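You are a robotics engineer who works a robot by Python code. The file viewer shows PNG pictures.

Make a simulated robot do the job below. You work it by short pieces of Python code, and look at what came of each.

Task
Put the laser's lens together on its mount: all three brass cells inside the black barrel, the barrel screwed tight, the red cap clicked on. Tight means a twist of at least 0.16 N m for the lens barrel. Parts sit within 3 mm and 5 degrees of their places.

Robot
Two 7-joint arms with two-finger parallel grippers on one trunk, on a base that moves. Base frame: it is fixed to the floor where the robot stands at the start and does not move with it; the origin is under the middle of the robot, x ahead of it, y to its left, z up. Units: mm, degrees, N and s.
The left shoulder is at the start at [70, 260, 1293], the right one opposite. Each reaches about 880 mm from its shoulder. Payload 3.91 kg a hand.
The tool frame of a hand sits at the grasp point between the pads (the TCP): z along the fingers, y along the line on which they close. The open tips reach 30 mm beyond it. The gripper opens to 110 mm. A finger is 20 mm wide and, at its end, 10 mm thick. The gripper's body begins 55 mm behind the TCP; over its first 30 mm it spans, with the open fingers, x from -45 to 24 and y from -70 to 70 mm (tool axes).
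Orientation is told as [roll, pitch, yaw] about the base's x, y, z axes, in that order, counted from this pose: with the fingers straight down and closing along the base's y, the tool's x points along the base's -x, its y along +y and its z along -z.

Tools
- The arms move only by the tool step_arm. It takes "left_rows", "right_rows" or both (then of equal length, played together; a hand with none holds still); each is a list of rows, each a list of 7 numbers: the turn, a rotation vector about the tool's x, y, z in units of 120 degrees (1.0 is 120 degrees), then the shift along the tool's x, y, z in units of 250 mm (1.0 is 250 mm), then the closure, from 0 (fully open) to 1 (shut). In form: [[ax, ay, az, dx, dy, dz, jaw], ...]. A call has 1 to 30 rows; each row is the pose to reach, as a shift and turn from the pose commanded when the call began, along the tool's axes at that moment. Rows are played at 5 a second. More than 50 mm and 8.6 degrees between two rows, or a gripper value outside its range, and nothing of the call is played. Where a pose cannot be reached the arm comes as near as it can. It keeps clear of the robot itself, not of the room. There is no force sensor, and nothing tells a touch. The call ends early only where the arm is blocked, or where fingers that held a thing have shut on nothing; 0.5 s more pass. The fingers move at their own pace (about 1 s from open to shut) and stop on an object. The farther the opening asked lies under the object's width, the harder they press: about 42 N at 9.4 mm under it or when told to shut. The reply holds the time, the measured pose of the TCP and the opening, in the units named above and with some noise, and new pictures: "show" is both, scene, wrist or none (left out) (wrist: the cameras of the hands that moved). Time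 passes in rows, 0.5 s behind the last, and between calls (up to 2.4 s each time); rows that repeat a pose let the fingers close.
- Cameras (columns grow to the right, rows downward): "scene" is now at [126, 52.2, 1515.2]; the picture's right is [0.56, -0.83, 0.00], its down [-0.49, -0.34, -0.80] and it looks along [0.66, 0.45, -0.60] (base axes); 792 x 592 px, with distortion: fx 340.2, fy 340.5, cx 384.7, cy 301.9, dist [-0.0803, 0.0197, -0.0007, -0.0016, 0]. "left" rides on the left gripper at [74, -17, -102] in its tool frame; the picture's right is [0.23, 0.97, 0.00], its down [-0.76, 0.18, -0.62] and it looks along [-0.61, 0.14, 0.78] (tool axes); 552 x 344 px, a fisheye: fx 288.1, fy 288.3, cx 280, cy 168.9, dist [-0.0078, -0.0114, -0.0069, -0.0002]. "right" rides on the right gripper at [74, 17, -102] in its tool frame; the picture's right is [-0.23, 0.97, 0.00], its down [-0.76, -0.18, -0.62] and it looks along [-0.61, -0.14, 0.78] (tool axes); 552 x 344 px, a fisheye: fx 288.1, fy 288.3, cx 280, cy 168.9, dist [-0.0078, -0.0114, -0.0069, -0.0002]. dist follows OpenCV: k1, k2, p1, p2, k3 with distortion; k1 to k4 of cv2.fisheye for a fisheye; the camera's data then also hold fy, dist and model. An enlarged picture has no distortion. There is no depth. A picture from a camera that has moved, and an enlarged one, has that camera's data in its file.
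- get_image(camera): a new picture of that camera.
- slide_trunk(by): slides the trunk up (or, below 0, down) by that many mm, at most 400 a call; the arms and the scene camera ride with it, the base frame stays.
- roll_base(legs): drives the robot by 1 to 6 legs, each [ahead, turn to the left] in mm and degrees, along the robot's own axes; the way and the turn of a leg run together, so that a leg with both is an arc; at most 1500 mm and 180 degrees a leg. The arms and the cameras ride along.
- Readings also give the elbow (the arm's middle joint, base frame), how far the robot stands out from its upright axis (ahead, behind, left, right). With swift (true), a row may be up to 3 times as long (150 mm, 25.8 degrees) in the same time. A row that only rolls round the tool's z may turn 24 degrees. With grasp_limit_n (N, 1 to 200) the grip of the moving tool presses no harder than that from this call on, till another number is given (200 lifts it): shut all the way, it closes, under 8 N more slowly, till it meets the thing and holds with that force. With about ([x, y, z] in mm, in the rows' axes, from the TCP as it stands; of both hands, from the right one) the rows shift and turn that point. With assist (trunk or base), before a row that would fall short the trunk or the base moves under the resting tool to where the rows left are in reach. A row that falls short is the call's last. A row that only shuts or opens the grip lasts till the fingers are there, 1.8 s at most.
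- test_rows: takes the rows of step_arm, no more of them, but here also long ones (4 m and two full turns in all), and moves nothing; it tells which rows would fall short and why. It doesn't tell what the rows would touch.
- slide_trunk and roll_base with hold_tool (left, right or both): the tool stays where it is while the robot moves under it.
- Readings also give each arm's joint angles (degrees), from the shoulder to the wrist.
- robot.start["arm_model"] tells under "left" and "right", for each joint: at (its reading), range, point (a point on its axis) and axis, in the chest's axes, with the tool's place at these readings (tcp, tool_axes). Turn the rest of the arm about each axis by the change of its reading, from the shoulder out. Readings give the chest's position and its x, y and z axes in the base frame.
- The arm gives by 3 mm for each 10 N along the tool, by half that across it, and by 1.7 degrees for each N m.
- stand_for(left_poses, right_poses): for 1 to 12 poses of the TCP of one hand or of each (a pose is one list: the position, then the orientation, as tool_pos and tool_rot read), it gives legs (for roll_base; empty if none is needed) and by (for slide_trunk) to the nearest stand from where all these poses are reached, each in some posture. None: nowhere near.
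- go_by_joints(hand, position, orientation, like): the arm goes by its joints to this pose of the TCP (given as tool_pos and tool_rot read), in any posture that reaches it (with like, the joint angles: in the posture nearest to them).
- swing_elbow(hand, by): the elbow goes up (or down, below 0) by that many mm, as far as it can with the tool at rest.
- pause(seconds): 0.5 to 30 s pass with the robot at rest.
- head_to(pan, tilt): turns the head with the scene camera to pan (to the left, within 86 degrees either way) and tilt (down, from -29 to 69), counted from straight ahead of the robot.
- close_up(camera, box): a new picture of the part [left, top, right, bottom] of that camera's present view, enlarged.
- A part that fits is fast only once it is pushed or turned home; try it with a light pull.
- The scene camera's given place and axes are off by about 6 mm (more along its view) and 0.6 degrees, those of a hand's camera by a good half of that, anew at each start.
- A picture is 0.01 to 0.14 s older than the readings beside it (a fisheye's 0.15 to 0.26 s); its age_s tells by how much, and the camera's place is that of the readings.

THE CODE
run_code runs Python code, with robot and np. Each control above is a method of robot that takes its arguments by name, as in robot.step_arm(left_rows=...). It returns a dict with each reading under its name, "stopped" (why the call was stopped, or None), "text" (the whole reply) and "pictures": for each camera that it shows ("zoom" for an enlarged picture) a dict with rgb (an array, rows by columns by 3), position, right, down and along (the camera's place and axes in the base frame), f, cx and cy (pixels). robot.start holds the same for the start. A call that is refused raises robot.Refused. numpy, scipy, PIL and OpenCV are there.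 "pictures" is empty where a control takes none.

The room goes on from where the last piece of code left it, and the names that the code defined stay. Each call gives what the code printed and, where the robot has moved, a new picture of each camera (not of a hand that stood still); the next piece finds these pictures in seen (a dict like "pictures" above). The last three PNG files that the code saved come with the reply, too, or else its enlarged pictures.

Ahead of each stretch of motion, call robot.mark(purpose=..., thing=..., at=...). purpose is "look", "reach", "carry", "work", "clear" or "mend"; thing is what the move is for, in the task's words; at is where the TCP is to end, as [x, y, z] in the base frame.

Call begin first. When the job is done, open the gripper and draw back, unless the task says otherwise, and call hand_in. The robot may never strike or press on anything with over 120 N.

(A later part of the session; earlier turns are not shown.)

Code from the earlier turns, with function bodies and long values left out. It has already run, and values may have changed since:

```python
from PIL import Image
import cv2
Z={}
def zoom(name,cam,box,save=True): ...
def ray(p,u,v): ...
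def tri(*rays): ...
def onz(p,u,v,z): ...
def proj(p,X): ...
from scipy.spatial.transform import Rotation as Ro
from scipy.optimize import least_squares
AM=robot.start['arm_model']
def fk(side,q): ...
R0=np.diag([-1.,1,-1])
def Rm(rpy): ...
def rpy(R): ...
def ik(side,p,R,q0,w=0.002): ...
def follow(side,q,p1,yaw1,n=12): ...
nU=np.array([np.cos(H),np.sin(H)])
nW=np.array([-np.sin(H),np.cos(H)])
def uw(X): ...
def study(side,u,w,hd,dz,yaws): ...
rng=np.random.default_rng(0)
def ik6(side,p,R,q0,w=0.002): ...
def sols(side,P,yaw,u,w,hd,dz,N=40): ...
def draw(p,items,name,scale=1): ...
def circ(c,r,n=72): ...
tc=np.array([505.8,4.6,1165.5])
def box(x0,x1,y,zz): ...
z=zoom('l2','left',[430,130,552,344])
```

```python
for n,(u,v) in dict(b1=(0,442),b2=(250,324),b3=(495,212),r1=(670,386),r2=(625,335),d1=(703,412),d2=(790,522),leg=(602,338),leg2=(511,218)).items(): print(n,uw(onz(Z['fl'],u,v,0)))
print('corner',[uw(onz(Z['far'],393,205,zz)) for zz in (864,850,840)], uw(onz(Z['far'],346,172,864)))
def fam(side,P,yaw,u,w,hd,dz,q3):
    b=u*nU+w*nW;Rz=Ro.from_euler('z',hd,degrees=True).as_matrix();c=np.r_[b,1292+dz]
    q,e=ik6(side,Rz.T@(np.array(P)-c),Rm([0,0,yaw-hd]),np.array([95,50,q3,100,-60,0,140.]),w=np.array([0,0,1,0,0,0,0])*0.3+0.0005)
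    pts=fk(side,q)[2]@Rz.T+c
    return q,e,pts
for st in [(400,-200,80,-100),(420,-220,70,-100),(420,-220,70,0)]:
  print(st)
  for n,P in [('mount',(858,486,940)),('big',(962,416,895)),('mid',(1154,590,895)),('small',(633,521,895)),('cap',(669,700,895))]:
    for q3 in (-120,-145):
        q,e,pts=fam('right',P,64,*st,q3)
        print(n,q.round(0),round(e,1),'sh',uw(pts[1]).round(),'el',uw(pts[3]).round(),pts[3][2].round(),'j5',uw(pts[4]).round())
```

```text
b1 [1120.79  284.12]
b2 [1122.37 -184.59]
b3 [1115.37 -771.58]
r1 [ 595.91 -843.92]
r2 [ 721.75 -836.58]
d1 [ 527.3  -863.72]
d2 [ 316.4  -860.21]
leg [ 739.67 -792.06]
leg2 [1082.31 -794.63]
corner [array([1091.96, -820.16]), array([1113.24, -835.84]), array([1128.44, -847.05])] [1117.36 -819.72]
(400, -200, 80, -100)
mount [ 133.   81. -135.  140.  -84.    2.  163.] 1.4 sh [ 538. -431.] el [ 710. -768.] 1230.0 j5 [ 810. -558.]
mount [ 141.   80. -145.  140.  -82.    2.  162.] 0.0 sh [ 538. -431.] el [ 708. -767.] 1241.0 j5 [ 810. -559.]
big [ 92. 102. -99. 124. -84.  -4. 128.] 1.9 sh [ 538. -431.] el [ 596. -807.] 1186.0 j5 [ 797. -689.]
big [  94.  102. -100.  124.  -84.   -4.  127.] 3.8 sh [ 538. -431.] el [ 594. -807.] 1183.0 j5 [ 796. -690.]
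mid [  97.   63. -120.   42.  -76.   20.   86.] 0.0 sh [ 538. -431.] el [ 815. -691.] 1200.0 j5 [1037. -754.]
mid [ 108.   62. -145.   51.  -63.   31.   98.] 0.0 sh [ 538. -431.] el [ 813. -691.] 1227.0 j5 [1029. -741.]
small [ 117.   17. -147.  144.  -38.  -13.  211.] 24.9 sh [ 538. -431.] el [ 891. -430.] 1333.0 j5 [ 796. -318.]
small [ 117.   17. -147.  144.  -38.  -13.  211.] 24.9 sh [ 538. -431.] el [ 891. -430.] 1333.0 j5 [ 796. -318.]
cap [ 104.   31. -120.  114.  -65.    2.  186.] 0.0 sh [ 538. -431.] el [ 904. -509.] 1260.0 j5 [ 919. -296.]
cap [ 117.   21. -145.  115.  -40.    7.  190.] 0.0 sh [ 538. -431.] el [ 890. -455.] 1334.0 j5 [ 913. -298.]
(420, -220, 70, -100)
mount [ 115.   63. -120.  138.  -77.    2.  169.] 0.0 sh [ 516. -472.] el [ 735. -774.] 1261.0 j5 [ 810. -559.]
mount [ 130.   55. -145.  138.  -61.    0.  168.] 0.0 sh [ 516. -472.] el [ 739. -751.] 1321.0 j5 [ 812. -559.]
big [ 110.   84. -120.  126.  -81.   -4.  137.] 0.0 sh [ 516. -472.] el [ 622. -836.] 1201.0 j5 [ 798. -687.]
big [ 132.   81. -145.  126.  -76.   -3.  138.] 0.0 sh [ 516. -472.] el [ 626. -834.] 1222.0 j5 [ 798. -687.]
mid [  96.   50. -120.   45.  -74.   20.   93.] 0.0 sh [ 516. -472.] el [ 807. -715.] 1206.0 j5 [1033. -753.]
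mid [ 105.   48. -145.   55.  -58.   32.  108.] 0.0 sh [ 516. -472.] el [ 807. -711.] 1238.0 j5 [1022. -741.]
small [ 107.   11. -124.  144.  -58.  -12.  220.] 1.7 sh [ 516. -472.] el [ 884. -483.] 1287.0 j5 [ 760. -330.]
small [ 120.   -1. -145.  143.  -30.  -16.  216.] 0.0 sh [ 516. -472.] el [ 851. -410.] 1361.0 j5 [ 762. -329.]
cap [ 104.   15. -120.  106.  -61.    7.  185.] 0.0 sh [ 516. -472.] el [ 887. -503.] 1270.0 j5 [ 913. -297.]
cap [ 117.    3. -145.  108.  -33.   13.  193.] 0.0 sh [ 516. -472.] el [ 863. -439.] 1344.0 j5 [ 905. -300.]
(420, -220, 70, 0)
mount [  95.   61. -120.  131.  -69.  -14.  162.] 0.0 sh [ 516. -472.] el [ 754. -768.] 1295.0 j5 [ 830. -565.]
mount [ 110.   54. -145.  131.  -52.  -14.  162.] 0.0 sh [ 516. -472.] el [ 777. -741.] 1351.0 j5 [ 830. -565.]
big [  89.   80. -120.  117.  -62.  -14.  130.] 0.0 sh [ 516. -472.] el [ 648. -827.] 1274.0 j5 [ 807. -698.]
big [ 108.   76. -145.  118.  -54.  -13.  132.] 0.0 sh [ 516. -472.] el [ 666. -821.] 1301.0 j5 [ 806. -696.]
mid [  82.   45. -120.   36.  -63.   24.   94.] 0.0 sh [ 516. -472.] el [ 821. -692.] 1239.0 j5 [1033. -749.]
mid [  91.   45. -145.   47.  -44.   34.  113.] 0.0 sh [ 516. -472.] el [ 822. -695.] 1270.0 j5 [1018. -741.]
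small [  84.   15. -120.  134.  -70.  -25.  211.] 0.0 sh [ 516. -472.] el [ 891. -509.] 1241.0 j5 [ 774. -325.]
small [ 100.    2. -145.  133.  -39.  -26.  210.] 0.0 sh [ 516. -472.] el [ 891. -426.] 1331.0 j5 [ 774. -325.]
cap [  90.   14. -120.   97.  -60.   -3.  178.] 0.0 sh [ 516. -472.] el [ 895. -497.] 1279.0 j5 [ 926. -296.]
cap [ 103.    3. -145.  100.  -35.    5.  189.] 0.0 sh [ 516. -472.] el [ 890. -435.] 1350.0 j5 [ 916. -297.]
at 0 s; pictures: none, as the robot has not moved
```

```python
print(Rm([0,-20,0])[:,2])
def nat(P,rp,u,w,hd,dz,q5=0):
    b=u*nU+w*nW;Rz=Ro.from_euler('z',hd,degrees=True).as_matrix();c=np.r_[b,1292+dz]
    q,e=ik6('right',Rz.T@(np.array(P)-c),Rz.T@Rm(rp),np.array([15,5,-10,90,q5,-90,0.]),w=np.array([0,0,0,0,1,0,0])*0.02+0.0005)
    pts=fk('right',q)[2]@Rz.T+c
    return q,e,pts
L=[('big',(955,410,897),(0,-20,64)),('mount',(855,480,990),(0,-20,64)),('mid',(1145,587,897),(0,-22,20)),('midup',(1145,587,950),(0,-22,20)),('small',(630,515,897),(0,-20,75)),('barrel',(716,597,900),(0,0,90)),('barrelup',(716,597,990),(0,0,90)),('mountup',(858,486,990),(0,0,90)),('cap',(665,690,897),(0,-20,90))]
for st in [(300,-400,72,135),(320,-400,72,135),(280,-440,80,135),(340,-400,64,135)]:
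  print(st)
  for n,P,rp in L:
        q,e,pts=nat(P,rp,*st)
        print('  ',n,q.round(0),round(e,1),'sh',uw(pts[1]).round(),'el',uw(pts[3]).round(),pts[3][2].round(),'j5',uw(pts[4]).round(),pts[4][2].round())
R0p=robot.start['pictures']['right']
print(onz(R0p,33,165,900),onz(R0p,33,165,750),onz(R0p,15,50,750),onz(R0p,143,50,0), uw(onz(R0p,50,228,1000)))
```

```text
[ 0.34  0.   -0.94]
(300, -400, 72, 135)
   big [ -2.  -4.  17. 104.  -0. -81. -10.] 0.0 sh [ 405. -648.] el [ 415. -628.] 1048.0 j5 [ 646. -667.] 1061.0
   mount [  5.   6. -13. 114.   0. -99.  22.] 0.0 sh [ 405. -648.] el [ 474. -673.] 1054.0 j5 [ 677. -587.] 1133.0
   mid [ 42.  16.  -7.  34.   0. -61.  49.] 0.0 sh [ 405. -648.] el [ 684. -708.] 1177.0 j5 [ 902. -722.] 1092.0
   midup [ 39.  17.  -5.  50.   0. -73.  47.] 0.0 sh [ 405. -648.] el [ 668. -719.] 1163.0 j5 [ 900. -725.] 1128.0
   small [ 17.   4. -56.  90.   0. -85.  53.] 0.0 sh [ 405. -648.] el [ 530. -629.] 1069.0 j5 [ 641. -423.] 1066.0
   barrel [ 26. -11. -20.  64.   0. -92.   5.] 0.0 sh [ 405. -648.] el [ 583. -542.] 1109.0 j5 [ 783. -423.] 1087.0
   barrelup [  28.  -11.  -20.   78.    0. -108.    5.] 0.0 sh [ 405. -648.] el [ 589. -539.] 1113.0 j5 [ 786. -421.] 1156.0
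   mountup [  14.   -1.   -4.  102.    0. -115.  -14.] 5.6 sh [ 405. -648.] el [ 524. -622.] 1067.0 j5 [ 741. -575.] 1142.0
   cap [ 34. -14. -28.  48.   0. -64.  14.] 0.0 sh [ 405. -648.] el [ 612. -512.] 1140.0 j5 [ 792. -373.] 1084.0
(320, -400, 72, 135)
   big [ -5.  -6.  18. 107.  -0. -81. -11.] 0.0 sh [ 425. -648.] el [ 416. -622.] 1048.0 j5 [ 646. -665.] 1061.0
   mount [  3.   7. -14. 117.   0. -99.  23.] 0.0 sh [ 425. -648.] el [ 479. -682.] 1053.0 j5 [ 678. -590.] 1133.0
   mid [ 36.  16.  -6.  45.   0. -66.  49.] 0.0 sh [ 425. -648.] el [ 676. -717.] 1150.0 j5 [ 900. -725.] 1085.0
   midup [ 34.  17.  -3.  58.   0. -77.  47.] 0.0 sh [ 425. -648.] el [ 666. -725.] 1144.0 j5 [ 900. -726.] 1123.0
   small [ 16.   5. -59.  93.   0. -86.  56.] 0.0 sh [ 425. -648.] el [ 547. -638.] 1068.0 j5 [ 645. -425.] 1066.0
   barrel [ 23. -10. -22.  69.   0. -94.   6.] 0.0 sh [ 425. -648.] el [ 586. -548.] 1098.0 j5 [ 784. -424.] 1084.0
   barrelup [  25.  -11.  -22.   83.    0. -110.    6.] 0.0 sh [ 425. -648.] el [ 594. -543.] 1104.0 j5 [ 788. -422.] 1154.0
   mountup [  11.   -1.   -5.  106.    0. -115.  -13.] 9.1 sh [ 425. -648.] el [ 524. -626.] 1061.0 j5 [ 739. -576.] 1139.0
   cap [ 30. -13. -31.  54.   0. -67.  16.] 0.0 sh [ 425. -648.] el [ 616. -521.] 1125.0 j5 [ 794. -375.] 1080.0
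(280, -440, 80, 135)
   big [ -5.  -3.  18. 107.   0. -81.  -3.] 0.0 sh [ 418. -671.] el [ 411. -665.] 1047.0 j5 [ 645. -676.] 1061.0
   mount [   4.    9.  -11.  115.    0. -100.   28.] 0.0 sh [ 418. -671.] el [ 489. -704.] 1055.0 j5 [ 681. -595.] 1133.0
   mid [ 36.  20.  -2.  43.   0. -66.  52.] 0.0 sh [ 418. -671.] el [ 677. -729.] 1155.0 j5 [ 901. -728.] 1086.0
   midup [ 33.  20.   0.  56.   0. -77.  50.] 0.0 sh [ 418. -671.] el [ 667. -738.] 1148.0 j5 [ 900. -730.] 1124.0
   small [ 18.   4. -52.  88.   0. -85.  57.] 0.0 sh [ 418. -671.] el [ 549. -639.] 1072.0 j5 [ 646. -425.] 1067.0
   barrel [ 27.  -8. -16.  64.   0. -92.   8.] 0.0 sh [ 418. -671.] el [ 592. -556.] 1109.0 j5 [ 785. -426.] 1087.0
   barrelup [  29.   -9.  -16.   78.    0. -108.    8.] 0.0 sh [ 418. -671.] el [ 597. -552.] 1114.0 j5 [ 788. -424.] 1156.0
   mountup [  13.    0.    0.  104.    0. -115.  -10.] 7.0 sh [ 418. -671.] el [ 528. -640.] 1065.0 j5 [ 741. -580.] 1141.0
   cap [ 36. -11. -25.  47.   0. -64.  17.] 0.0 sh [ 418. -671.] el [ 623. -524.] 1143.0 j5 [ 795. -376.] 1085.0
(340, -400, 64, 135)
   big [ -4.  -3.   6. 105.  -0. -81.  -6.] 0.0 sh [ 409. -661.] el [ 413. -647.] 1048.0 j5 [ 645. -671.] 1061.0
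   mount [  7.   6. -24. 114.   0. -99.  25.] 0.0 sh [ 409. -661.] el [ 481. -688.] 1055.0 j5 [ 679. -591.] 1133.0
   mid [ 42.  10. -14.  37.   0. -63.  51.] 0.0 sh [ 409. -661.] el [ 681. -718.] 1168.0 j5 [ 901. -725.] 1090.0
   midup [ 39.  11. -12.  52.   0. -75.  49.] 0.0 sh [ 409. -661.] el [ 667. -729.] 1157.0 j5 [ 900. -727.] 1126.0
   small [ 18.   0. -65.  89.   0. -85.  54.] 0.0 sh [ 409. -661.] el [ 538. -634.] 1071.0 j5 [ 643. -424.] 1067.0
   barrel [ 25. -15. -29.  63.   0. -92.   6.] 0.0 sh [ 409. -661.] el [ 587. -549.] 1111.0 j5 [ 784. -425.] 1087.0
   barrelup [  26.  -15.  -29.   78.   -0. -108.    6.] 0.0 sh [ 409. -661.] el [ 592. -545.] 1115.0 j5 [ 787. -423.] 1156.0
   mountup [  13.   -3.  -14.  102.    0. -115.  -12.] 5.9 sh [ 409. -661.] el [ 526. -631.] 1067.0 j5 [ 741. -577.] 1142.0
   cap [ 32. -19. -37.  46.   0. -64.  15.] 0.0 sh [ 409. -661.] el [ 618. -517.] 1144.0 j5 [ 794. -374.] 1085.0
[ 579.8 -576.2  900. ] [ 640.33 -820.5   750.  ] [ 313.08 -628.28  750.  ] [ 565.06 -675.49    0.  ] [-167.37 -838.11]
at 0 s; pictures: none, as the robot has not moved
```

```python
q,e=ik('right',np.array([400,-150,965-1292.]),Rm([0,-30,5]),np.array([0,5,-20,125,0,-90,10.]))
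print(q,e,fk('right',q)[2])
robot.mark(purpose='reach',thing='large brass cell',at=[955,410,897])
LOG=[]
def show(r):
    LOG.append(r);print(r['text'])
    return r
try:
    r=show(robot.go_by_joints(hand='right',position=[400,-150,965],orientation=[0,-30,5],like=[float(a) for a in q]))
except robot.Refused as ex: print('refused',ex)
```

```text
[   3.15    5.57  -24.52  139.41  -10.5  -112.09   29.68] 0.00010374304053048827 [[  69.8  -188.1     0.  ]
 [  69.81 -260.4    -0.02]
 [  76.   -271.44 -112.85]
 [ 118.73 -284.39 -375.76]
 [ 269.15 -197.15 -218.94]
 [ 305.38 -158.26 -162.44]
 [ 332.78 -155.84 -210.07]]
clock: 4.5
left_tool_pos: [380.3, 428.8, 1112.0]
left_tool_rot: [0.0, 0.0, 0.0]
left_grip_width: 109.6
left_joint angles: [-28.7, 126.5, 19.9, 129.4, -59.1, 15.5, 149.3]
left_elbow: [207.5, 557.5, 1483.1]
right_tool_pos: [399.1, -149.9, 965.3]
right_tool_rot: [0.2, -29.9, 5.0]
right_grip_width: 109.9
right_joint angles: [26.2, 29.1, -64.7, 139.6, 27.6, -111.3, 38.0]
right_elbow: [233.6, -421.7, 989.7]
trunk travel left (down, up): [-803.0, 137.0]
robot x, y, heading: [-0.1, -2.2, -0.2]
stands out: [433.0, 284.0, 642.0, 495.0]
chest position: [-0.1, 0.2, 1292.0]
chest axes: [[1.0, 0.0, -0.0002], [0.0, 1.0, -0.0001], [0.0002, 0.0001, 1.0]]
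head pan, tilt: [34.3, 36.6]
at 4 s; pictures: scene, right
```

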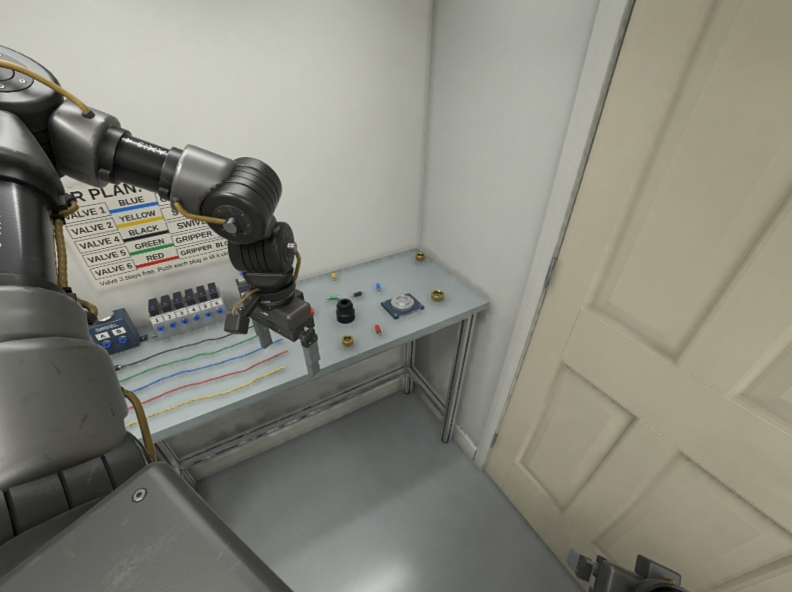

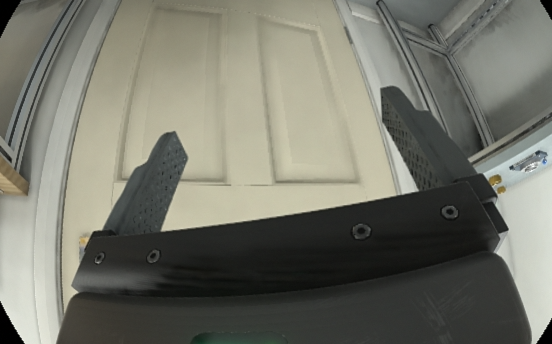

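```python
Zr2=zoom('r2','right',[470,130,552,210],save=True)
r=show(robot.swing_elbow(hand='right',by=-70))
```

```text
clock: 5.7
left_tool_pos: [380.5, 430.2, 1112.3]
left_tool_rot: [0.0, 0.0, 0.0]
left_grip_width: 109.6
left_joint angles: [-28.7, 126.5, 19.9, 129.4, -59.1, 15.5, 149.3]
left_elbow: [208.9, 556.8, 1483.5]
right_tool_pos: [399.7, -148.6, 964.5]
right_tool_rot: [0.0, -29.8, 5.3]
right_grip_width: 109.9
right_joint angles: [6.6, 12.1, -32.4, 139.3, -1.4, -112.1, 31.0]
right_elbow: [139.9, -326.4, 925.0]
trunk travel left (down, up): [-803.0, 137.0]
robot x, y, heading: [-0.1, -2.2, -0.2]
stands out: [433.0, 284.0, 643.0, 399.0]
chest position: [-0.0, 0.4, 1292.1]
chest axes: [[1.0, 0.0, 0.0003], [0.0, 1.0, -0.0007], [-0.0003, 0.0007, 1.0]]
head pan, tilt: [34.4, 36.6]
at 6 s; pictures: scene, r2.png
```

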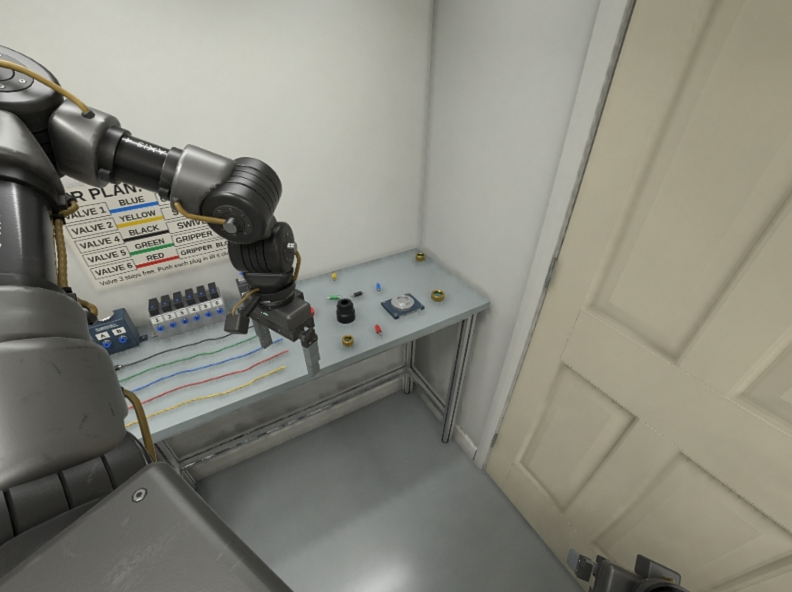

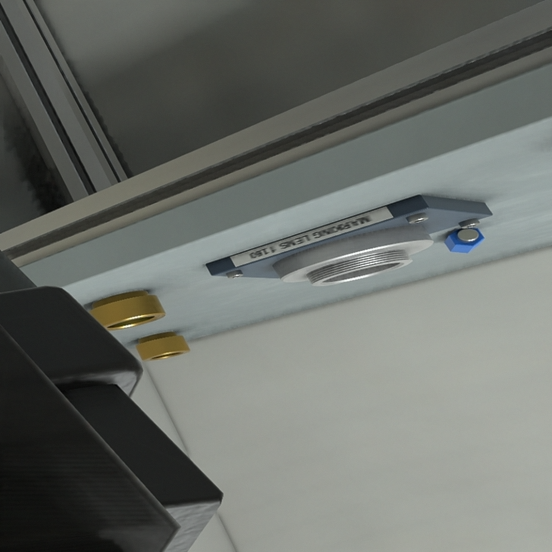

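```python
print('mount top',tri(ray(Z['mount'],321,241),ray(Z['r1'],227,337),ray(Z['r2'],360,271)))
r=show(robot.roll_base(legs=[[221,-12],[253,80]]))
r=show(robot.head_to(pan=-24,tilt=50))
```

```text
mount top (array([865.9, 490.4, 888.7]), [2.6, 3.2, 0.6])
clock: 11.2
left_tool_pos: [163.9, 599.5, 1112.7]
left_tool_rot: [0.0, 0.0, 68.9]
left_grip_width: 109.6
left_joint angles: [-28.8, 126.6, 19.9, 129.4, -59.0, 15.5, 149.3]
left_elbow: [-16.4, 481.3, 1485.3]
right_tool_pos: [711.1, 409.3, 965.8]
right_tool_rot: [0.0, -29.9, 74.1]
right_grip_width: 109.9
right_joint angles: [6.8, 12.2, -32.6, 139.4, -1.3, -112.2, 31.2]
right_elbow: [778.3, 105.7, 925.2]
trunk travel left (down, up): [-803.0, 137.0]
robot x, y, heading: [429.7, 86.4, 68.8]
stands out: [433.0, 284.0, 642.0, 400.0]
chest position: [426.7, 90.0, 1292.3]
chest axes: [[0.3599, 0.933, -0.0001], [-0.933, 0.3599, -0.0004], [-0.0004, 0.0002, 1.0]]
head pan, tilt: [34.3, 36.6]
cut short: leg 2
clock: 12.9
left_tool_pos: [164.1, 599.4, 1112.9]
left_tool_rot: [0.0, 0.0, 68.9]
left_grip_width: 109.6
left_joint angles: [-28.8, 126.5, 19.9, 129.4, -59.0, 15.5, 149.3]
left_elbow: [-16.4, 481.3, 1485.3]
right_tool_pos: [711.3, 409.3, 965.7]
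right_tool_rot: [0.0, -29.9, 74.1]
right_grip_width: 109.9
right_joint angles: [6.8, 12.2, -32.6, 139.3, -1.3, -112.2, 31.2]
right_elbow: [778.3, 105.7, 925.2]
trunk travel left (down, up): [-803.0, 137.0]
robot x, y, heading: [429.7, 86.4, 68.8]
stands out: [433.0, 284.0, 642.0, 400.0]
chest position: [427.0, 90.0, 1292.3]
chest axes: [[0.3599, 0.933, -0.0001], [-0.933, 0.3599, -0.0002], [-0.0001, 0.0002, 1.0]]
head pan, tilt: [-24.0, 49.9]
at 13 s; pictures: scene, right, left
```

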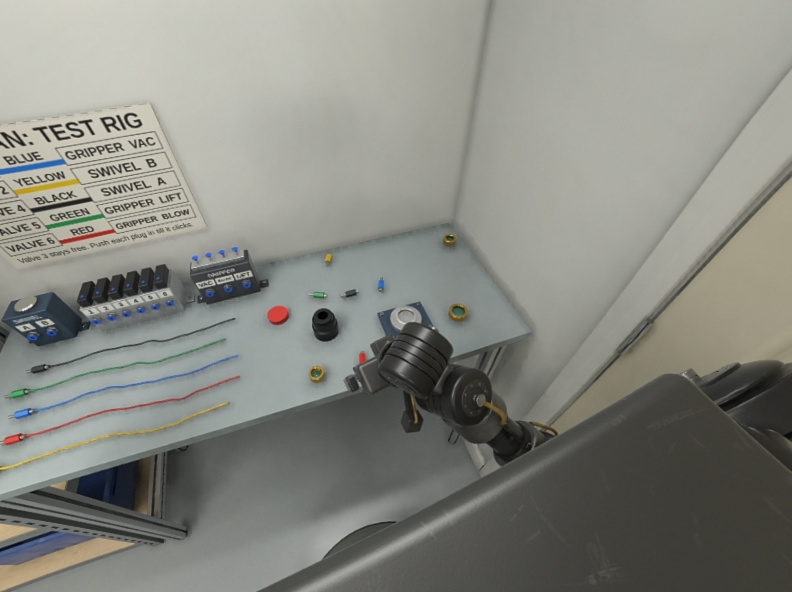

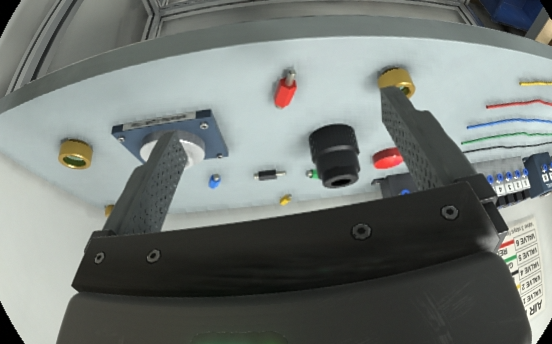

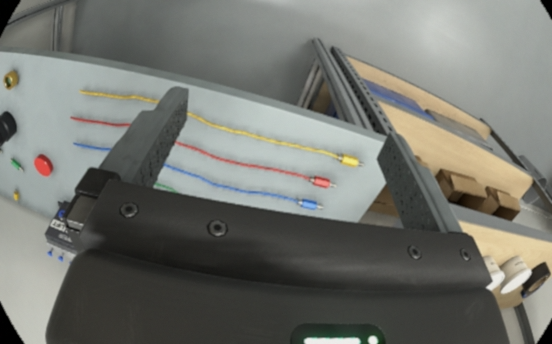

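```python
print(LOG[-2]['stopped'])
for k,p in seen.items(): print(k,p['position'],p['along'])
S1=seen['scene'];W1=seen['right'];L1=seen['left']
zoom('A_s_mount','scene',[370,280,480,350])
zoom('A_s_barrel','scene',[255,290,375,390])
zoom('A_s_far','scene',[420,212,480,257])
zoom('A_r_big','right',[40,120,110,190],save=False)
zoom('A_r_mount','right',[105,85,235,215],save=False)
zoom('A_r_barrel','right',[295,110,415,200],save=False)
zoom('A_r_small','right',[365,50,430,115],save=False)
zoom('A_l','left',[0,60,70,200],save=False)
```

```text
None
scene [ 502.2  193.6 1495. ] [ 0.46  0.45 -0.77]
right [ 663.1  304.9 1017.1] [ 0.39  0.84 -0.38]
left [ 154.6  524.2 1214.6] [ 0.09  0.62 -0.78]
at 13 s; pictures: A_s_mount.png, A_s_barrel.png, A_s_far.png
```

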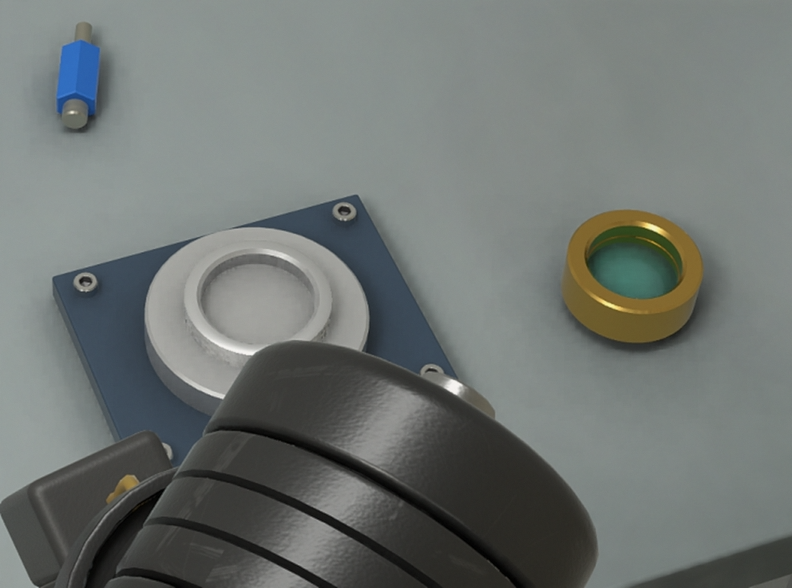

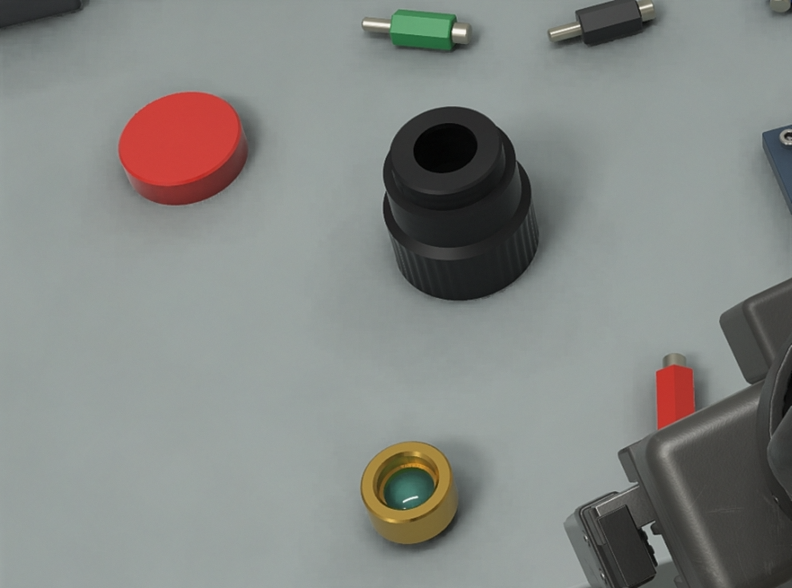

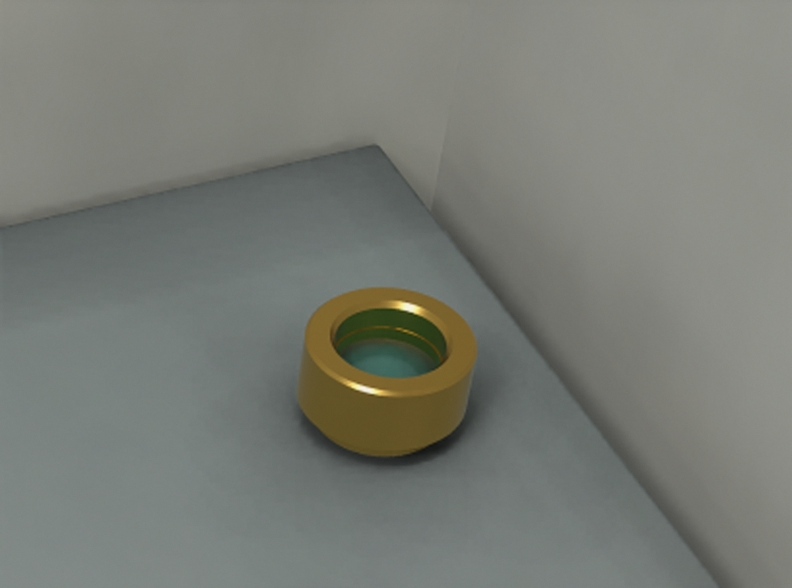

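```python
def mosaic(names,out):
    Image.fromarray(np.hstack([Z[n]['rgb'] for n in names])).save(out+'.png')
mosaic(['A_r_big','A_r_mount'],'m1');mosaic(['A_r_barrel','A_r_small'],'m2');mosaic(['A_l'],'m3')
```

```text
at 13 s; pictures: m1.png, m2.png, m3.png
```

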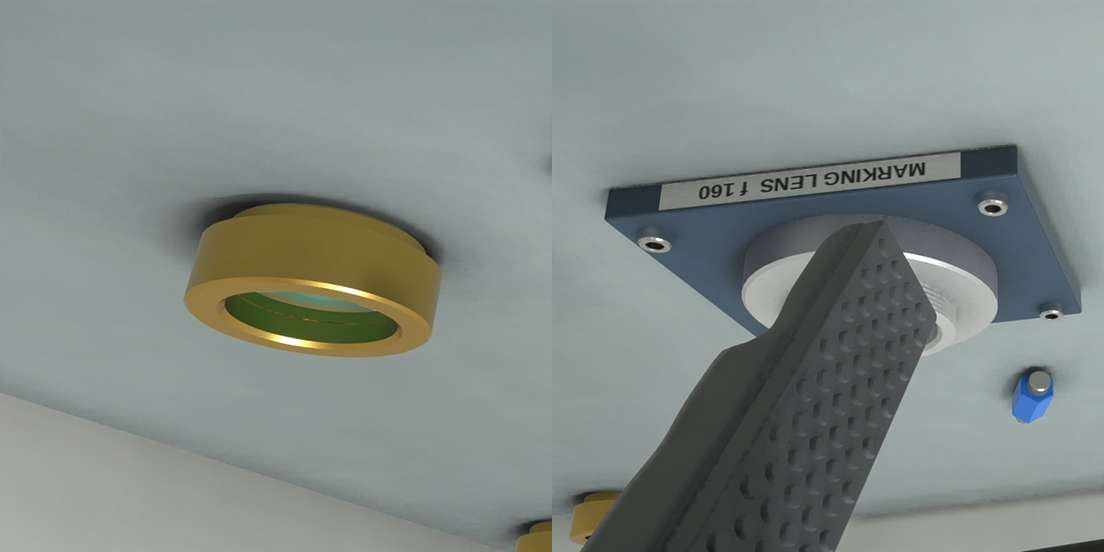

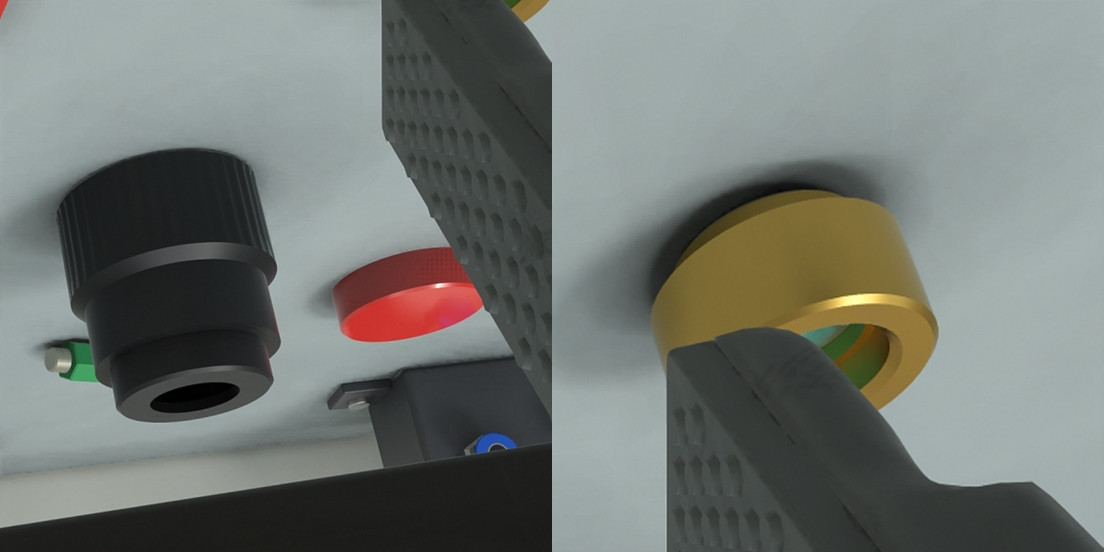

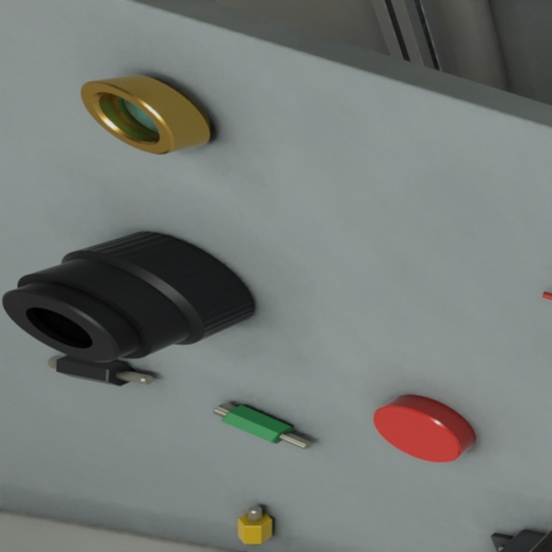

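```python
OBS=[] # (zoom name, cam, point name,u,v,sigma px)
def add(n,cam,s=1.5,**k):
    for a,(u,v) in k.items(): OBS.append((n,cam,a,u,v,s))
add('mount','scene',mount=(321,241),FL=(256,381),FR=(500,293),BL=(143,263),BR=(379,183),big=(668,182),blue=(89,149),cFL=(248,415),cFR=(535,309),cBL=(108,269),cBR=(386,174))
add('barrel','scene',small=(472,474),barrel=(442,121))
add('far','scene',mid=(397,262))
add('r1','right',small=(424,80),mount=(227,337),mid=(208,488),FL=(227,287),FR=(147,357),BL=(288,299),BR=(203,367),blue=(319,328))
add('r2','right',mount=(360,271),blue=(469,236))
add('l1','left',small=(118,239))
add('A_s_mount','scene',mount=(257,298),BL=(85,282),BR=(344,211),big=(635,259),blue=(74,114),cBL=(53,278),cBR=(358,195))
add('A_s_barrel','scene',small=(407,481),barrel=(445,148),cap=(181,137))
add('A_s_far','scene',mid=(391,339))
add('A_r_big','right',big=(310,318))
add('A_r_mount','right',FL=(993-552,208),FR=(654-552,245),BL=(1051-552,315),blue=(1040-552,383),cFL=(1017-552,174),cFR=(605-552,219),cBL=(1081-552,312))
add('A_r_barrel','right',barrel=(195,397),cap=(412,314))
add('A_l','left',small=(121,116),barrel=(59,328),cap=(419,433))
CAL={c:np.zeros(6) for c in('scene','right','left')}
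def cc(p,cam,cal=None):
    x=(CAL if cal is None else cal)[cam]
    R=np.c_[p['right'],p['down'],p['along']];U,_,Vt=np.linalg.svd(R);R=U@Vt
    R2=R@Ro.from_rotvec(np.radians(x[:3])).as_matrix()
    q=dict(p);q['position']=p['position']+R@x[3:];q['right'],q['down'],q['along']=R2.T
    return q
PT={}
def ba(verbose=True):
    names=sorted({o[2] for o in OBS})
    for n in names:
        if n not in PT: PT[n]=tri(*[ray(cc(Z[o[0]],o[1]),o[3],o[4]) for o in OBS if o[2]==n])[0]
    x0=np.r_[CAL['scene'],CAL['right'],CAL['left'],np.concatenate([PT[n] for n in names])]
    def f(x):
        cal=dict(scene=x[:6],right=x[6:12],left=x[12:18]);P=dict(zip(names,x[18:].reshape(-1,3)))
        C={}
        res=[]
        for n,cam,a,u,v,s in OBS:
            if n not in C: C[n]=cc(Z[n],cam,cal)
            res.append((proj(C[n],P[a])[0]-[u,v])/s)
        sg=np.array([.4]*3+[4,4,7]+([.25]*3+[2.5,2.5,4])*2)
        return np.r_[np.concatenate(res),x[:18]/sg]
    s=least_squares(f,x0,loss='soft_l1')
    x=s.x;CAL.update(scene=x[:6],right=x[6:12],left=x[12:18]);PT.update(zip(names,x[18:].reshape(-1,3)))
    sd=np.sqrt(np.diag(np.linalg.inv(s.jac.T@s.jac)))
    if verbose:
        for i,c in enumerate(CAL): print(c,CAL[c],sd[6*i:6*i+6])
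        for i,n in enumerate(names): print(n,PT[n],sd[18+3*i:21+3*i],uw(PT[n]))
        rr=s.fun[:-18].reshape(-1,2);print('rms',np.sqrt((rr**2).mean()))
        for o,e in zip(OBS,rr):
            if np.abs(e).max()>1.5: print(o,e)
ba()
```

```text
scene [ 0.36 -0.16  0.32  0.63  0.01 -2.05] [0.13 0.06 0.17 1.86 2.14 2.79]
right [ 0.08 -0.12  0.01  3.89 -1.11  2.19] [0.17 0.14 0.09 1.34 1.45 1.61]
left [-0.01 -0.1  -0.15 -1.59 -1.07  3.84] [0.2  0.22 0.15 2.08 1.81 2.04]
BL [847.74 550.09 870.87] [1.55 1.89 2.  ] [ 865.13 -522.31]
BR [930.51 509.62 870.77] [2.21 2.18 2.58] [ 864.88 -614.45]
FL [816.11 485.57 871.27] [1.94 2.26 2.22] [ 793.27 -522.04]
FR [899.4  445.39 870.58] [3.36 2.6  2.75] [ 793.52 -614.52]
barrel [727.87 610.94 917.73] [1.33 1.68 1.74] [ 867.51 -387.91]
big [976.86 424.53 877.67] [2.06 2.03 2.04] [ 808.59 -693.31]
blue [901.75 610.11 863.71] [1.63 2.06 2.02] [ 942.71 -544.68]
cBL [843.49 561.14 866.87] [1.52 1.87 2.01] [ 873.21 -513.66]
cBR [942.12 513.39 866.38] [2.46 2.28 2.86] [ 873.35 -623.24]
cFL [803.15 480.19 868.47] [1.89 2.23 2.27] [ 782.78 -512.73]
cFR [902.86 434.04 866.56] [4.12 2.77 3.22] [ 784.81 -622.58]
cap [674.09 726.58 870.36] [1.4  1.84 1.93] [ 948.04 -289.01]
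mid [1176.67  603.96  876.42] [3.44 3.03 3.22] [1057.27 -794.68]
mount [873.86 498.21 884.97] [1.38 1.96 2.18] [ 829.87 -568.47]
small [640.1  530.58 880.62] [1.23 1.45 1.58] [ 756.88 -344.05]
rms 0.39324970434948214
at 13 s; pictures: none, as the robot has not moved
```

```python
from scipy.ndimage import map_coordinates,gaussian_filter
from scipy.spatial import ConvexHull
def brass_field(p):
    a=p['rgb'].astype(float);a=gaussian_filter(a,(0.8,0.8,0))
    return (a[...,0]-a[...,2])/(a.sum(2)/3+20)
def contour(p,seed,field,th):
    m=(field>th).astype(np.uint8)
    m=cv2.morphologyEx(m,cv2.MORPH_CLOSE,np.ones((5,5),np.uint8))
    cs,_=cv2.findContours(m,cv2.RETR_EXTERNAL,cv2.CHAIN_APPROX_NONE)
    cs=[c for c in cs if len(c)>60]
    c=max(cs,key=lambda c:cv2.pointPolygonTest(c,(float(seed[0]),float(seed[1])),True))
    return c[:,0].astype(float)
def hull_sd(pts2,q):
    h=ConvexHull(pts2);return (q@h.equations[:,:2].T+h.equations[:,2]).max(1)
def cell_sd(p,top,R,hb,rs,hs,q,Rt=np.eye(3)):
    C=lambda r,d:np.array(top)+circ([0,0,-d],r,90)@Rt.T
    body=proj(p,np.vstack([C(R-.8,0),C(R,.8),C(R,hb-.5),C(R-.5,hb)]))
    sp=proj(p,np.vstack([C(rs,hb),C(rs,hb+hs-1),C(rs-1,hb+hs)]))
    return np.minimum(hull_sd(body,q),hull_sd(sp,q))+0.5
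def fit_cell(name,views,dims):
    V=[]
    for n,cam in views:
        p=cc(Z[n],cam);c=contour(p,proj(p,PT[name]-[0,0,6])[0],brass_field(p),0.3);V.append((p,c[::3]))
    def f(x): return np.concatenate([cell_sd(p,x[:3],*x[3:],c) for p,c in V]+[(x[3:]-dims)*0.5])
    s=least_squares(f,np.r_[PT[name],dims],loss='cauchy',f_scale=1.0)
    print(name,s.x,'bottom',s.x[2]-s.x[4]-s.x[6],'med',[np.median(np.abs(cell_sd(p,s.x[:3],*s.x[3:],c))).round(2) for p,c in V])
    return s.x
xb=fit_cell('big',[('mount','scene'),('A_s_mount','scene'),('A_r_big','right')],np.array([22,15,17,5.]))
xm=fit_cell('mid',[('far','scene'),('A_s_far','scene'),('r2','right')],np.array([19,15,15,5.]))
xs=fit_cell('small',[('barrel','scene'),('A_s_barrel','scene'),('A_r_small','right'),('A_l','left'),('l1','left'),('r1','right')],np.array([16,16,12,5.]))
def radii(n,cam,c,pts):
    p=cc(Z[n],cam);return [round(float(np.linalg.norm(onz(p,u,v,c[2])[:2]-c[:2])),1) for u,v in pts]
print('big inner',radii('A_s_mount','scene',PT['big'],[(587,262),(682,262)]))
print('mid inner',radii('A_s_far','scene',PT['mid'],[(336,343),(446,343)]))
print('small inner',radii('A_s_barrel','scene',PT['small'],[(377,483),(438,483)]))
print('mount',radii('A_s_mount','scene',PT['mount'],[(183,298),(332,298),(201,298),(314,298)]))
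print('flange',radii('A_s_mount','scene',PT['mount']-[0,0,8],[(146,313),(369,313)]))
print('cap',radii('A_s_barrel','scene',PT['cap'],[(119,148),(243,127)]))
print('barrel',radii('A_s_barrel','scene',PT['barrel'],[(390,152),(502,147),(413,150),(477,146)]))
```

```text
big [976.49 424.82 878.77  21.42  17.81  18.35   3.98] bottom 856.9744271524468 med [np.float64(0.46), np.float64(0.68), np.float64(0.39)]
mid [1175.96  603.59  877.69   18.48   17.97   15.86    3.9 ] bottom 855.8167258452719 med [np.float64(0.4), np.float64(0.46), np.float64(1.1)]
small [640.88 531.94 880.3   15.36  17.99  12.61   3.74] bottom 858.5638687168145 med [np.float64(0.84), np.float64(1.29), np.float64(1.15), np.float64(0.73), np.float64(1.99), np.float64(0.72)]
big inner [15.9, 15.2]
mid inner [12.5, 12.1]
small inner [10.4, 10.9]
mount [23.7, 23.9, 18.0, 18.2]
flange [35.5, 36.3]
cap [24.5, 25.0]
barrel [20.7, 21.0, 12.2, 11.6]
at 13 s; pictures: none, as the robot has not moved
```

```python
def ov(p,items,crop=None,size=520):
    # crop around the drawn items, enlarge
    allp=np.vstack([proj(p,X) for X,c in items]);lo=allp.min(0);hi=allp.max(0);c0=(lo+hi)/2;h=(hi-lo).max()*0.62
    s=size/(2*h);M=np.array([[s,0,size/2-s*c0[0]],[0,s,size/2-s*c0[1]]])
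    im=cv2.warpAffine(p['rgb'],M,(size,size),flags=cv2.INTER_CUBIC)
    for X,c in items:
        q=proj(p,X)*s+M[:,2]
        for a in q: cv2.circle(im,tuple((a*16).astype(int)),14,c,-1,cv2.LINE_AA,4)
    return im
def rings(c,prof,Rt=np.eye(3),n=60):
    cols=[(255,0,0),(0,255,0),(0,80,255),(255,0,255),(0,255,255),(255,255,0),(255,128,0),(255,255,255)]
    return [(np.array(c)+circ([0,0,z],r,n)@Rt.T,cols[i%8]) for i,(r,z) in enumerate(prof)]
def cellprof(x): return [(x[3],-.8),(x[3],-x[4]),(x[5],-x[4]-x[6]+1)]
def sv(ims,name): Image.fromarray(np.hstack(ims)).save(name+'.png')
sv([ov(cc(Z[n],c),rings(xb[:3],cellprof(xb))) for n,c in [('mount','scene'),('A_s_mount','scene'),('A_r_big','right')]],'m1')
sv([ov(cc(Z[n],c),rings(xs[:3],cellprof(xs))) for n,c in [('barrel','scene'),('A_l','left'),('A_r_small','right')]],'m2')
mp=[(23.8,-.5),(18,0),(35.8,-8.5),(35.8,-18),(17,-5)]
sv([ov(cc(Z[n],c),rings(PT['mount'],mp)) for n,c in [('mount','scene'),('A_s_mount','scene'),('r2','right')]],'m3')
```

```text
at 13 s; pictures: m1.png, m2.png, m3.png
```

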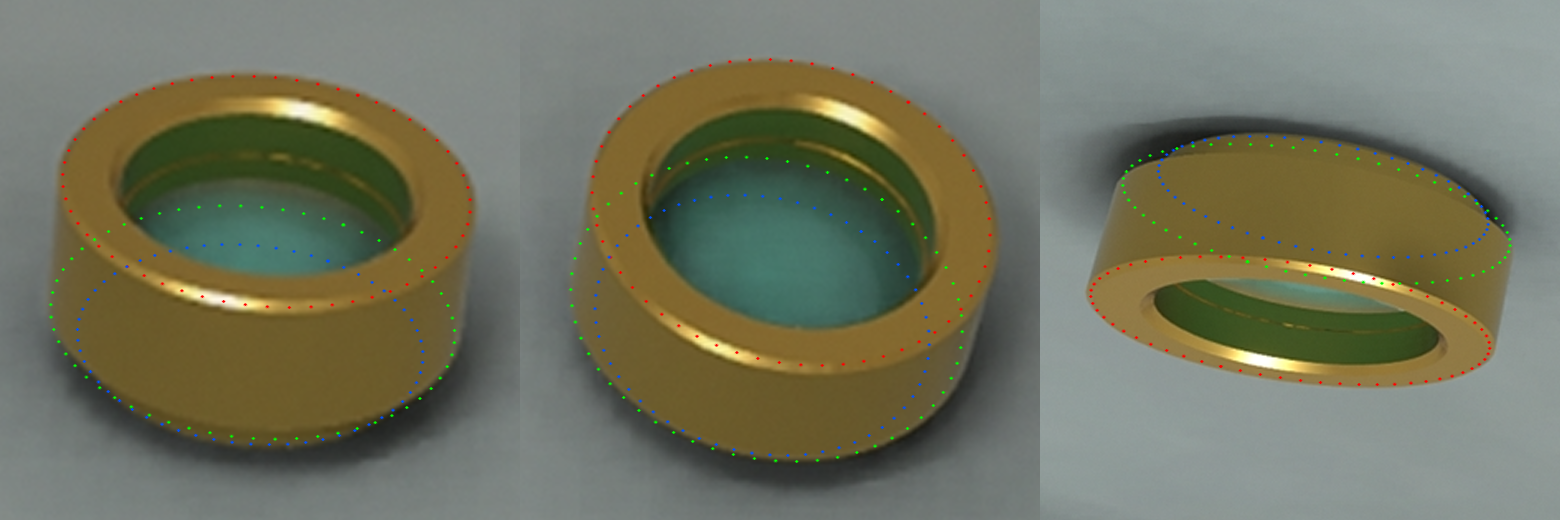

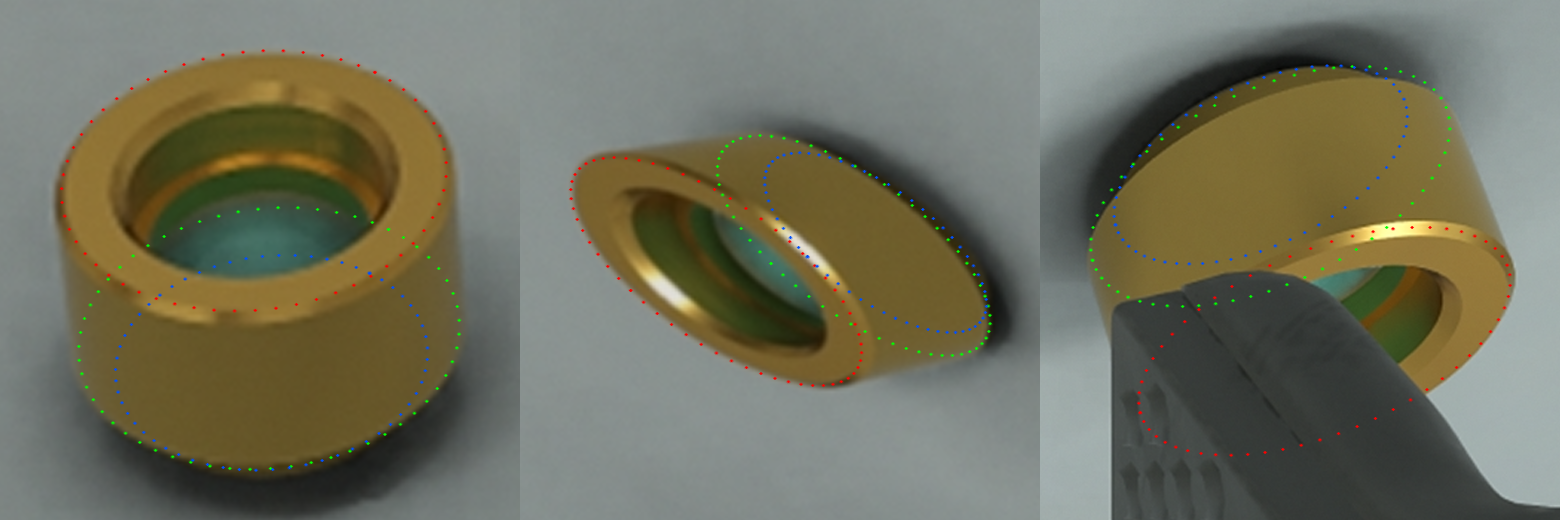

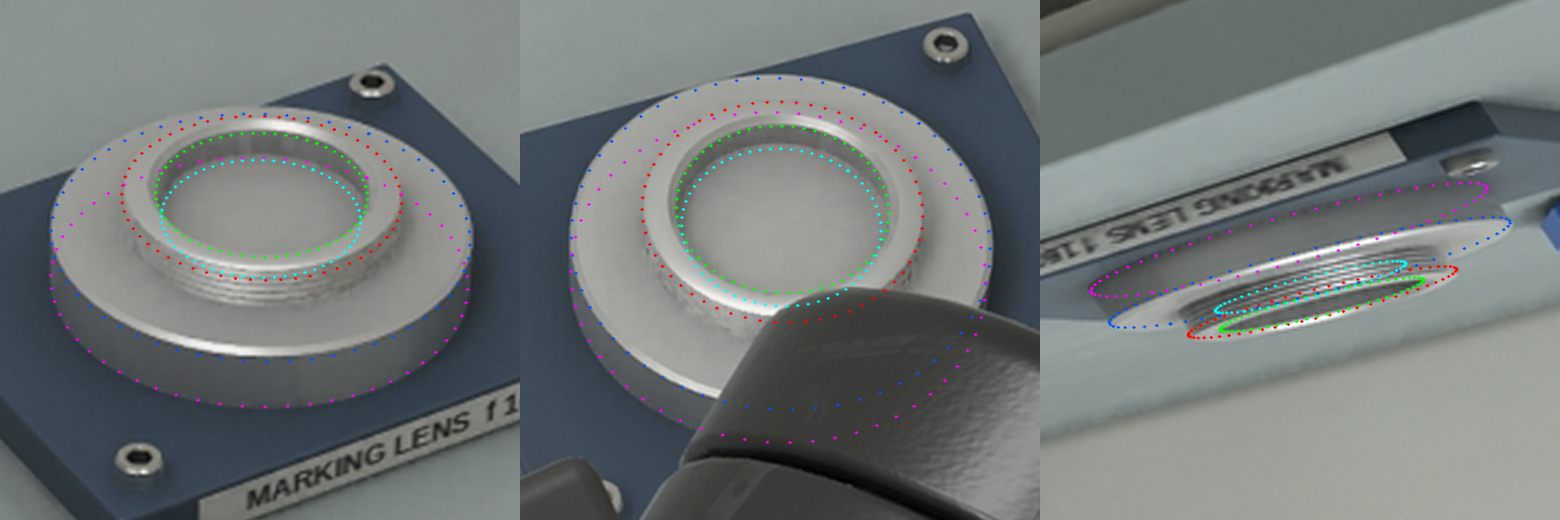

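```python
from scipy.spatial.transform import Slerp
r=LOG[-1]
CMD=[np.array(r['right_tool_pos']),Rm(r['right_tool_rot']),0.0]
for rr,pp in [(robot.start,robot.start['pictures']['right']),(LOG[0],Z['r2']),(r,W1)]:
    Rr=Rm(rr['right_tool_rot']);print(Rr.T@(pp['position']-rr['right_tool_pos']),(Rr.T@pp['along'])*100,(Rr.T@pp['right'])*100)
def jaw(w): return float(np.clip(1-w/110,0,1))
def mkpath(wps,v=38,vr=7.0,blend=30,a0=12,a1=8):
    # wps: list of (pos,R,jaw); corners rounded; trapezoid speed
    P=[CMD[0]]+[np.array(w[0],float) for w in wps];Rs=Ro.from_matrix([CMD[1]]+[w[1] for w in wps]);J=[CMD[2]]+[w[2] for w in wps]
    seg=[max(np.linalg.norm(P[i+1]-P[i]),np.degrees((Rs[i].inv()*Rs[i+1]).magnitude())*v/vr,1e-3) for i in range(len(wps))]
    S=np.r_[0,np.cumsum(seg)];P=np.array(P)
    lin=lambda s:np.array([np.interp(s,S,P[:,k]) for k in range(3)])
    def pos(s):
        for i in range(1,len(S)-1):
            b=min(blend[i-1] if hasattr(blend,'__len__') else blend,seg[i-1]/2,seg[i]/2)
            if abs(s-S[i])<b:
                t=(s-S[i]+b)/(2*b);return (1-t)**2*lin(S[i]-b)+2*t*(1-t)*P[i]+t*t*lin(S[i]+b)
        return lin(s)
    n=1
    while True:
        k=np.arange(n);st=np.minimum(v,np.minimum(a0*(k+.6),a1*(n-1-k+.5)))
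        if st.sum()>=S[-1]:break
        n+=1
    ss=np.minimum(np.cumsum(st)/st.sum()*S[-1],S[-1]);sl=Slerp(S,Rs)
    return [(pos(s),sl(s).as_matrix(),float(np.interp(s,S,J))) for s in ss]
def torows(path):
    return [[float(a) for a in np.r_[Ro.from_matrix(CMD[1].T@R).as_rotvec(degrees=True)/120,CMD[1].T@(p-CMD[0])/250,j]] for p,R,j in path]
def brief(r):
    print('t',r['clock'],'stopped',r['stopped'],'pos',r['right_tool_pos'],'rot',r['right_tool_rot'],'w',r['right_grip_width'])
    print('  err',np.array(r['right_tool_pos'])-CMD[0],'cmd',CMD[0],rpy(CMD[1]),'q',r['right_joint angles'],'elbow',uw(np.array(r['right_elbow'])).round(),r['right_elbow'][2],'chest',r['chest position'])
    ex={k:v for k,v in r.items() if k not in robot.start}
    if ex: print('  ',ex)
def play(path,**kw):
    r=robot.step_arm(right_rows=torows(path),**kw);LOG.append(r)
    CMD[:]=[np.array(path[-1][0]),path[-1][1],path[-1][2]]
    brief(r);return r
def test(path): print(len(path),robot.test_rows(right_rows=torows(path))['text'])
Rb=Rm([0,-20,66])
Gb=np.r_[xb[:2],873.5]-25*Rb[:,2];print(Gb)
path=mkpath([(Gb+[-25,-25,62],Rb,jaw(76)),(Gb+[0,0,36],Rb,jaw(76))])
test(path)
robot.mark(purpose='reach',thing='large brass cell',at=[float(a) for a in Gb])
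r=play(path)
```

```text
[ 75.    15.57 -99.07] [-60.65 -14.32  78.21] [-22.86  97.36   0.09]
[  74.01   16.22 -101.45] [-60.74 -14.27  78.15] [-22.7   97.39   0.14]
[  72.87   17.75 -101.19] [-60.64 -14.41  78.2 ] [-22.95  97.33   0.15]
[973.02 417.01 896.99]
12 right hand would fall short: row 5, 6, 7, 8, 9, 10, 11, 12 (row 5: the arm would meet the robot's body; short by 12.0 mm and 1.0 degrees; another posture of the arm reaches the last pose; with assist the robot looks for a place from which the rows are in reach)
t 15.6 stopped stopped in row 5 (right hand): the arm was blocked; the commanded pose is now the measured one pos [795.2, 399.9, 962.0] rot [-0.1, -26.2, 71.2] w 98.0
  err [-177.82  -17.11   29.01] cmd [973.02 417.01 932.99] [  0. -20.  66.] q [24.3, 36.4, -57.9, 137.9, 51.9, -112.1, 12.0] elbow [ 521. -787.] 1008.6 chest [427.0, 89.7, 1292.0]
   {'right hand out of reach, approached as far as the arm can': "row 5 (row 5: the arm would meet the robot's body; short by 12.0 mm and 1.0 degrees)", "right joints allow a turn about the tool's z of": [160.0, 0.0], 'stopped in row 5 (right hand)': 'the arm was blocked; the commanded pose is now the measured one'}
at 16 s; pictures: scene, right
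```

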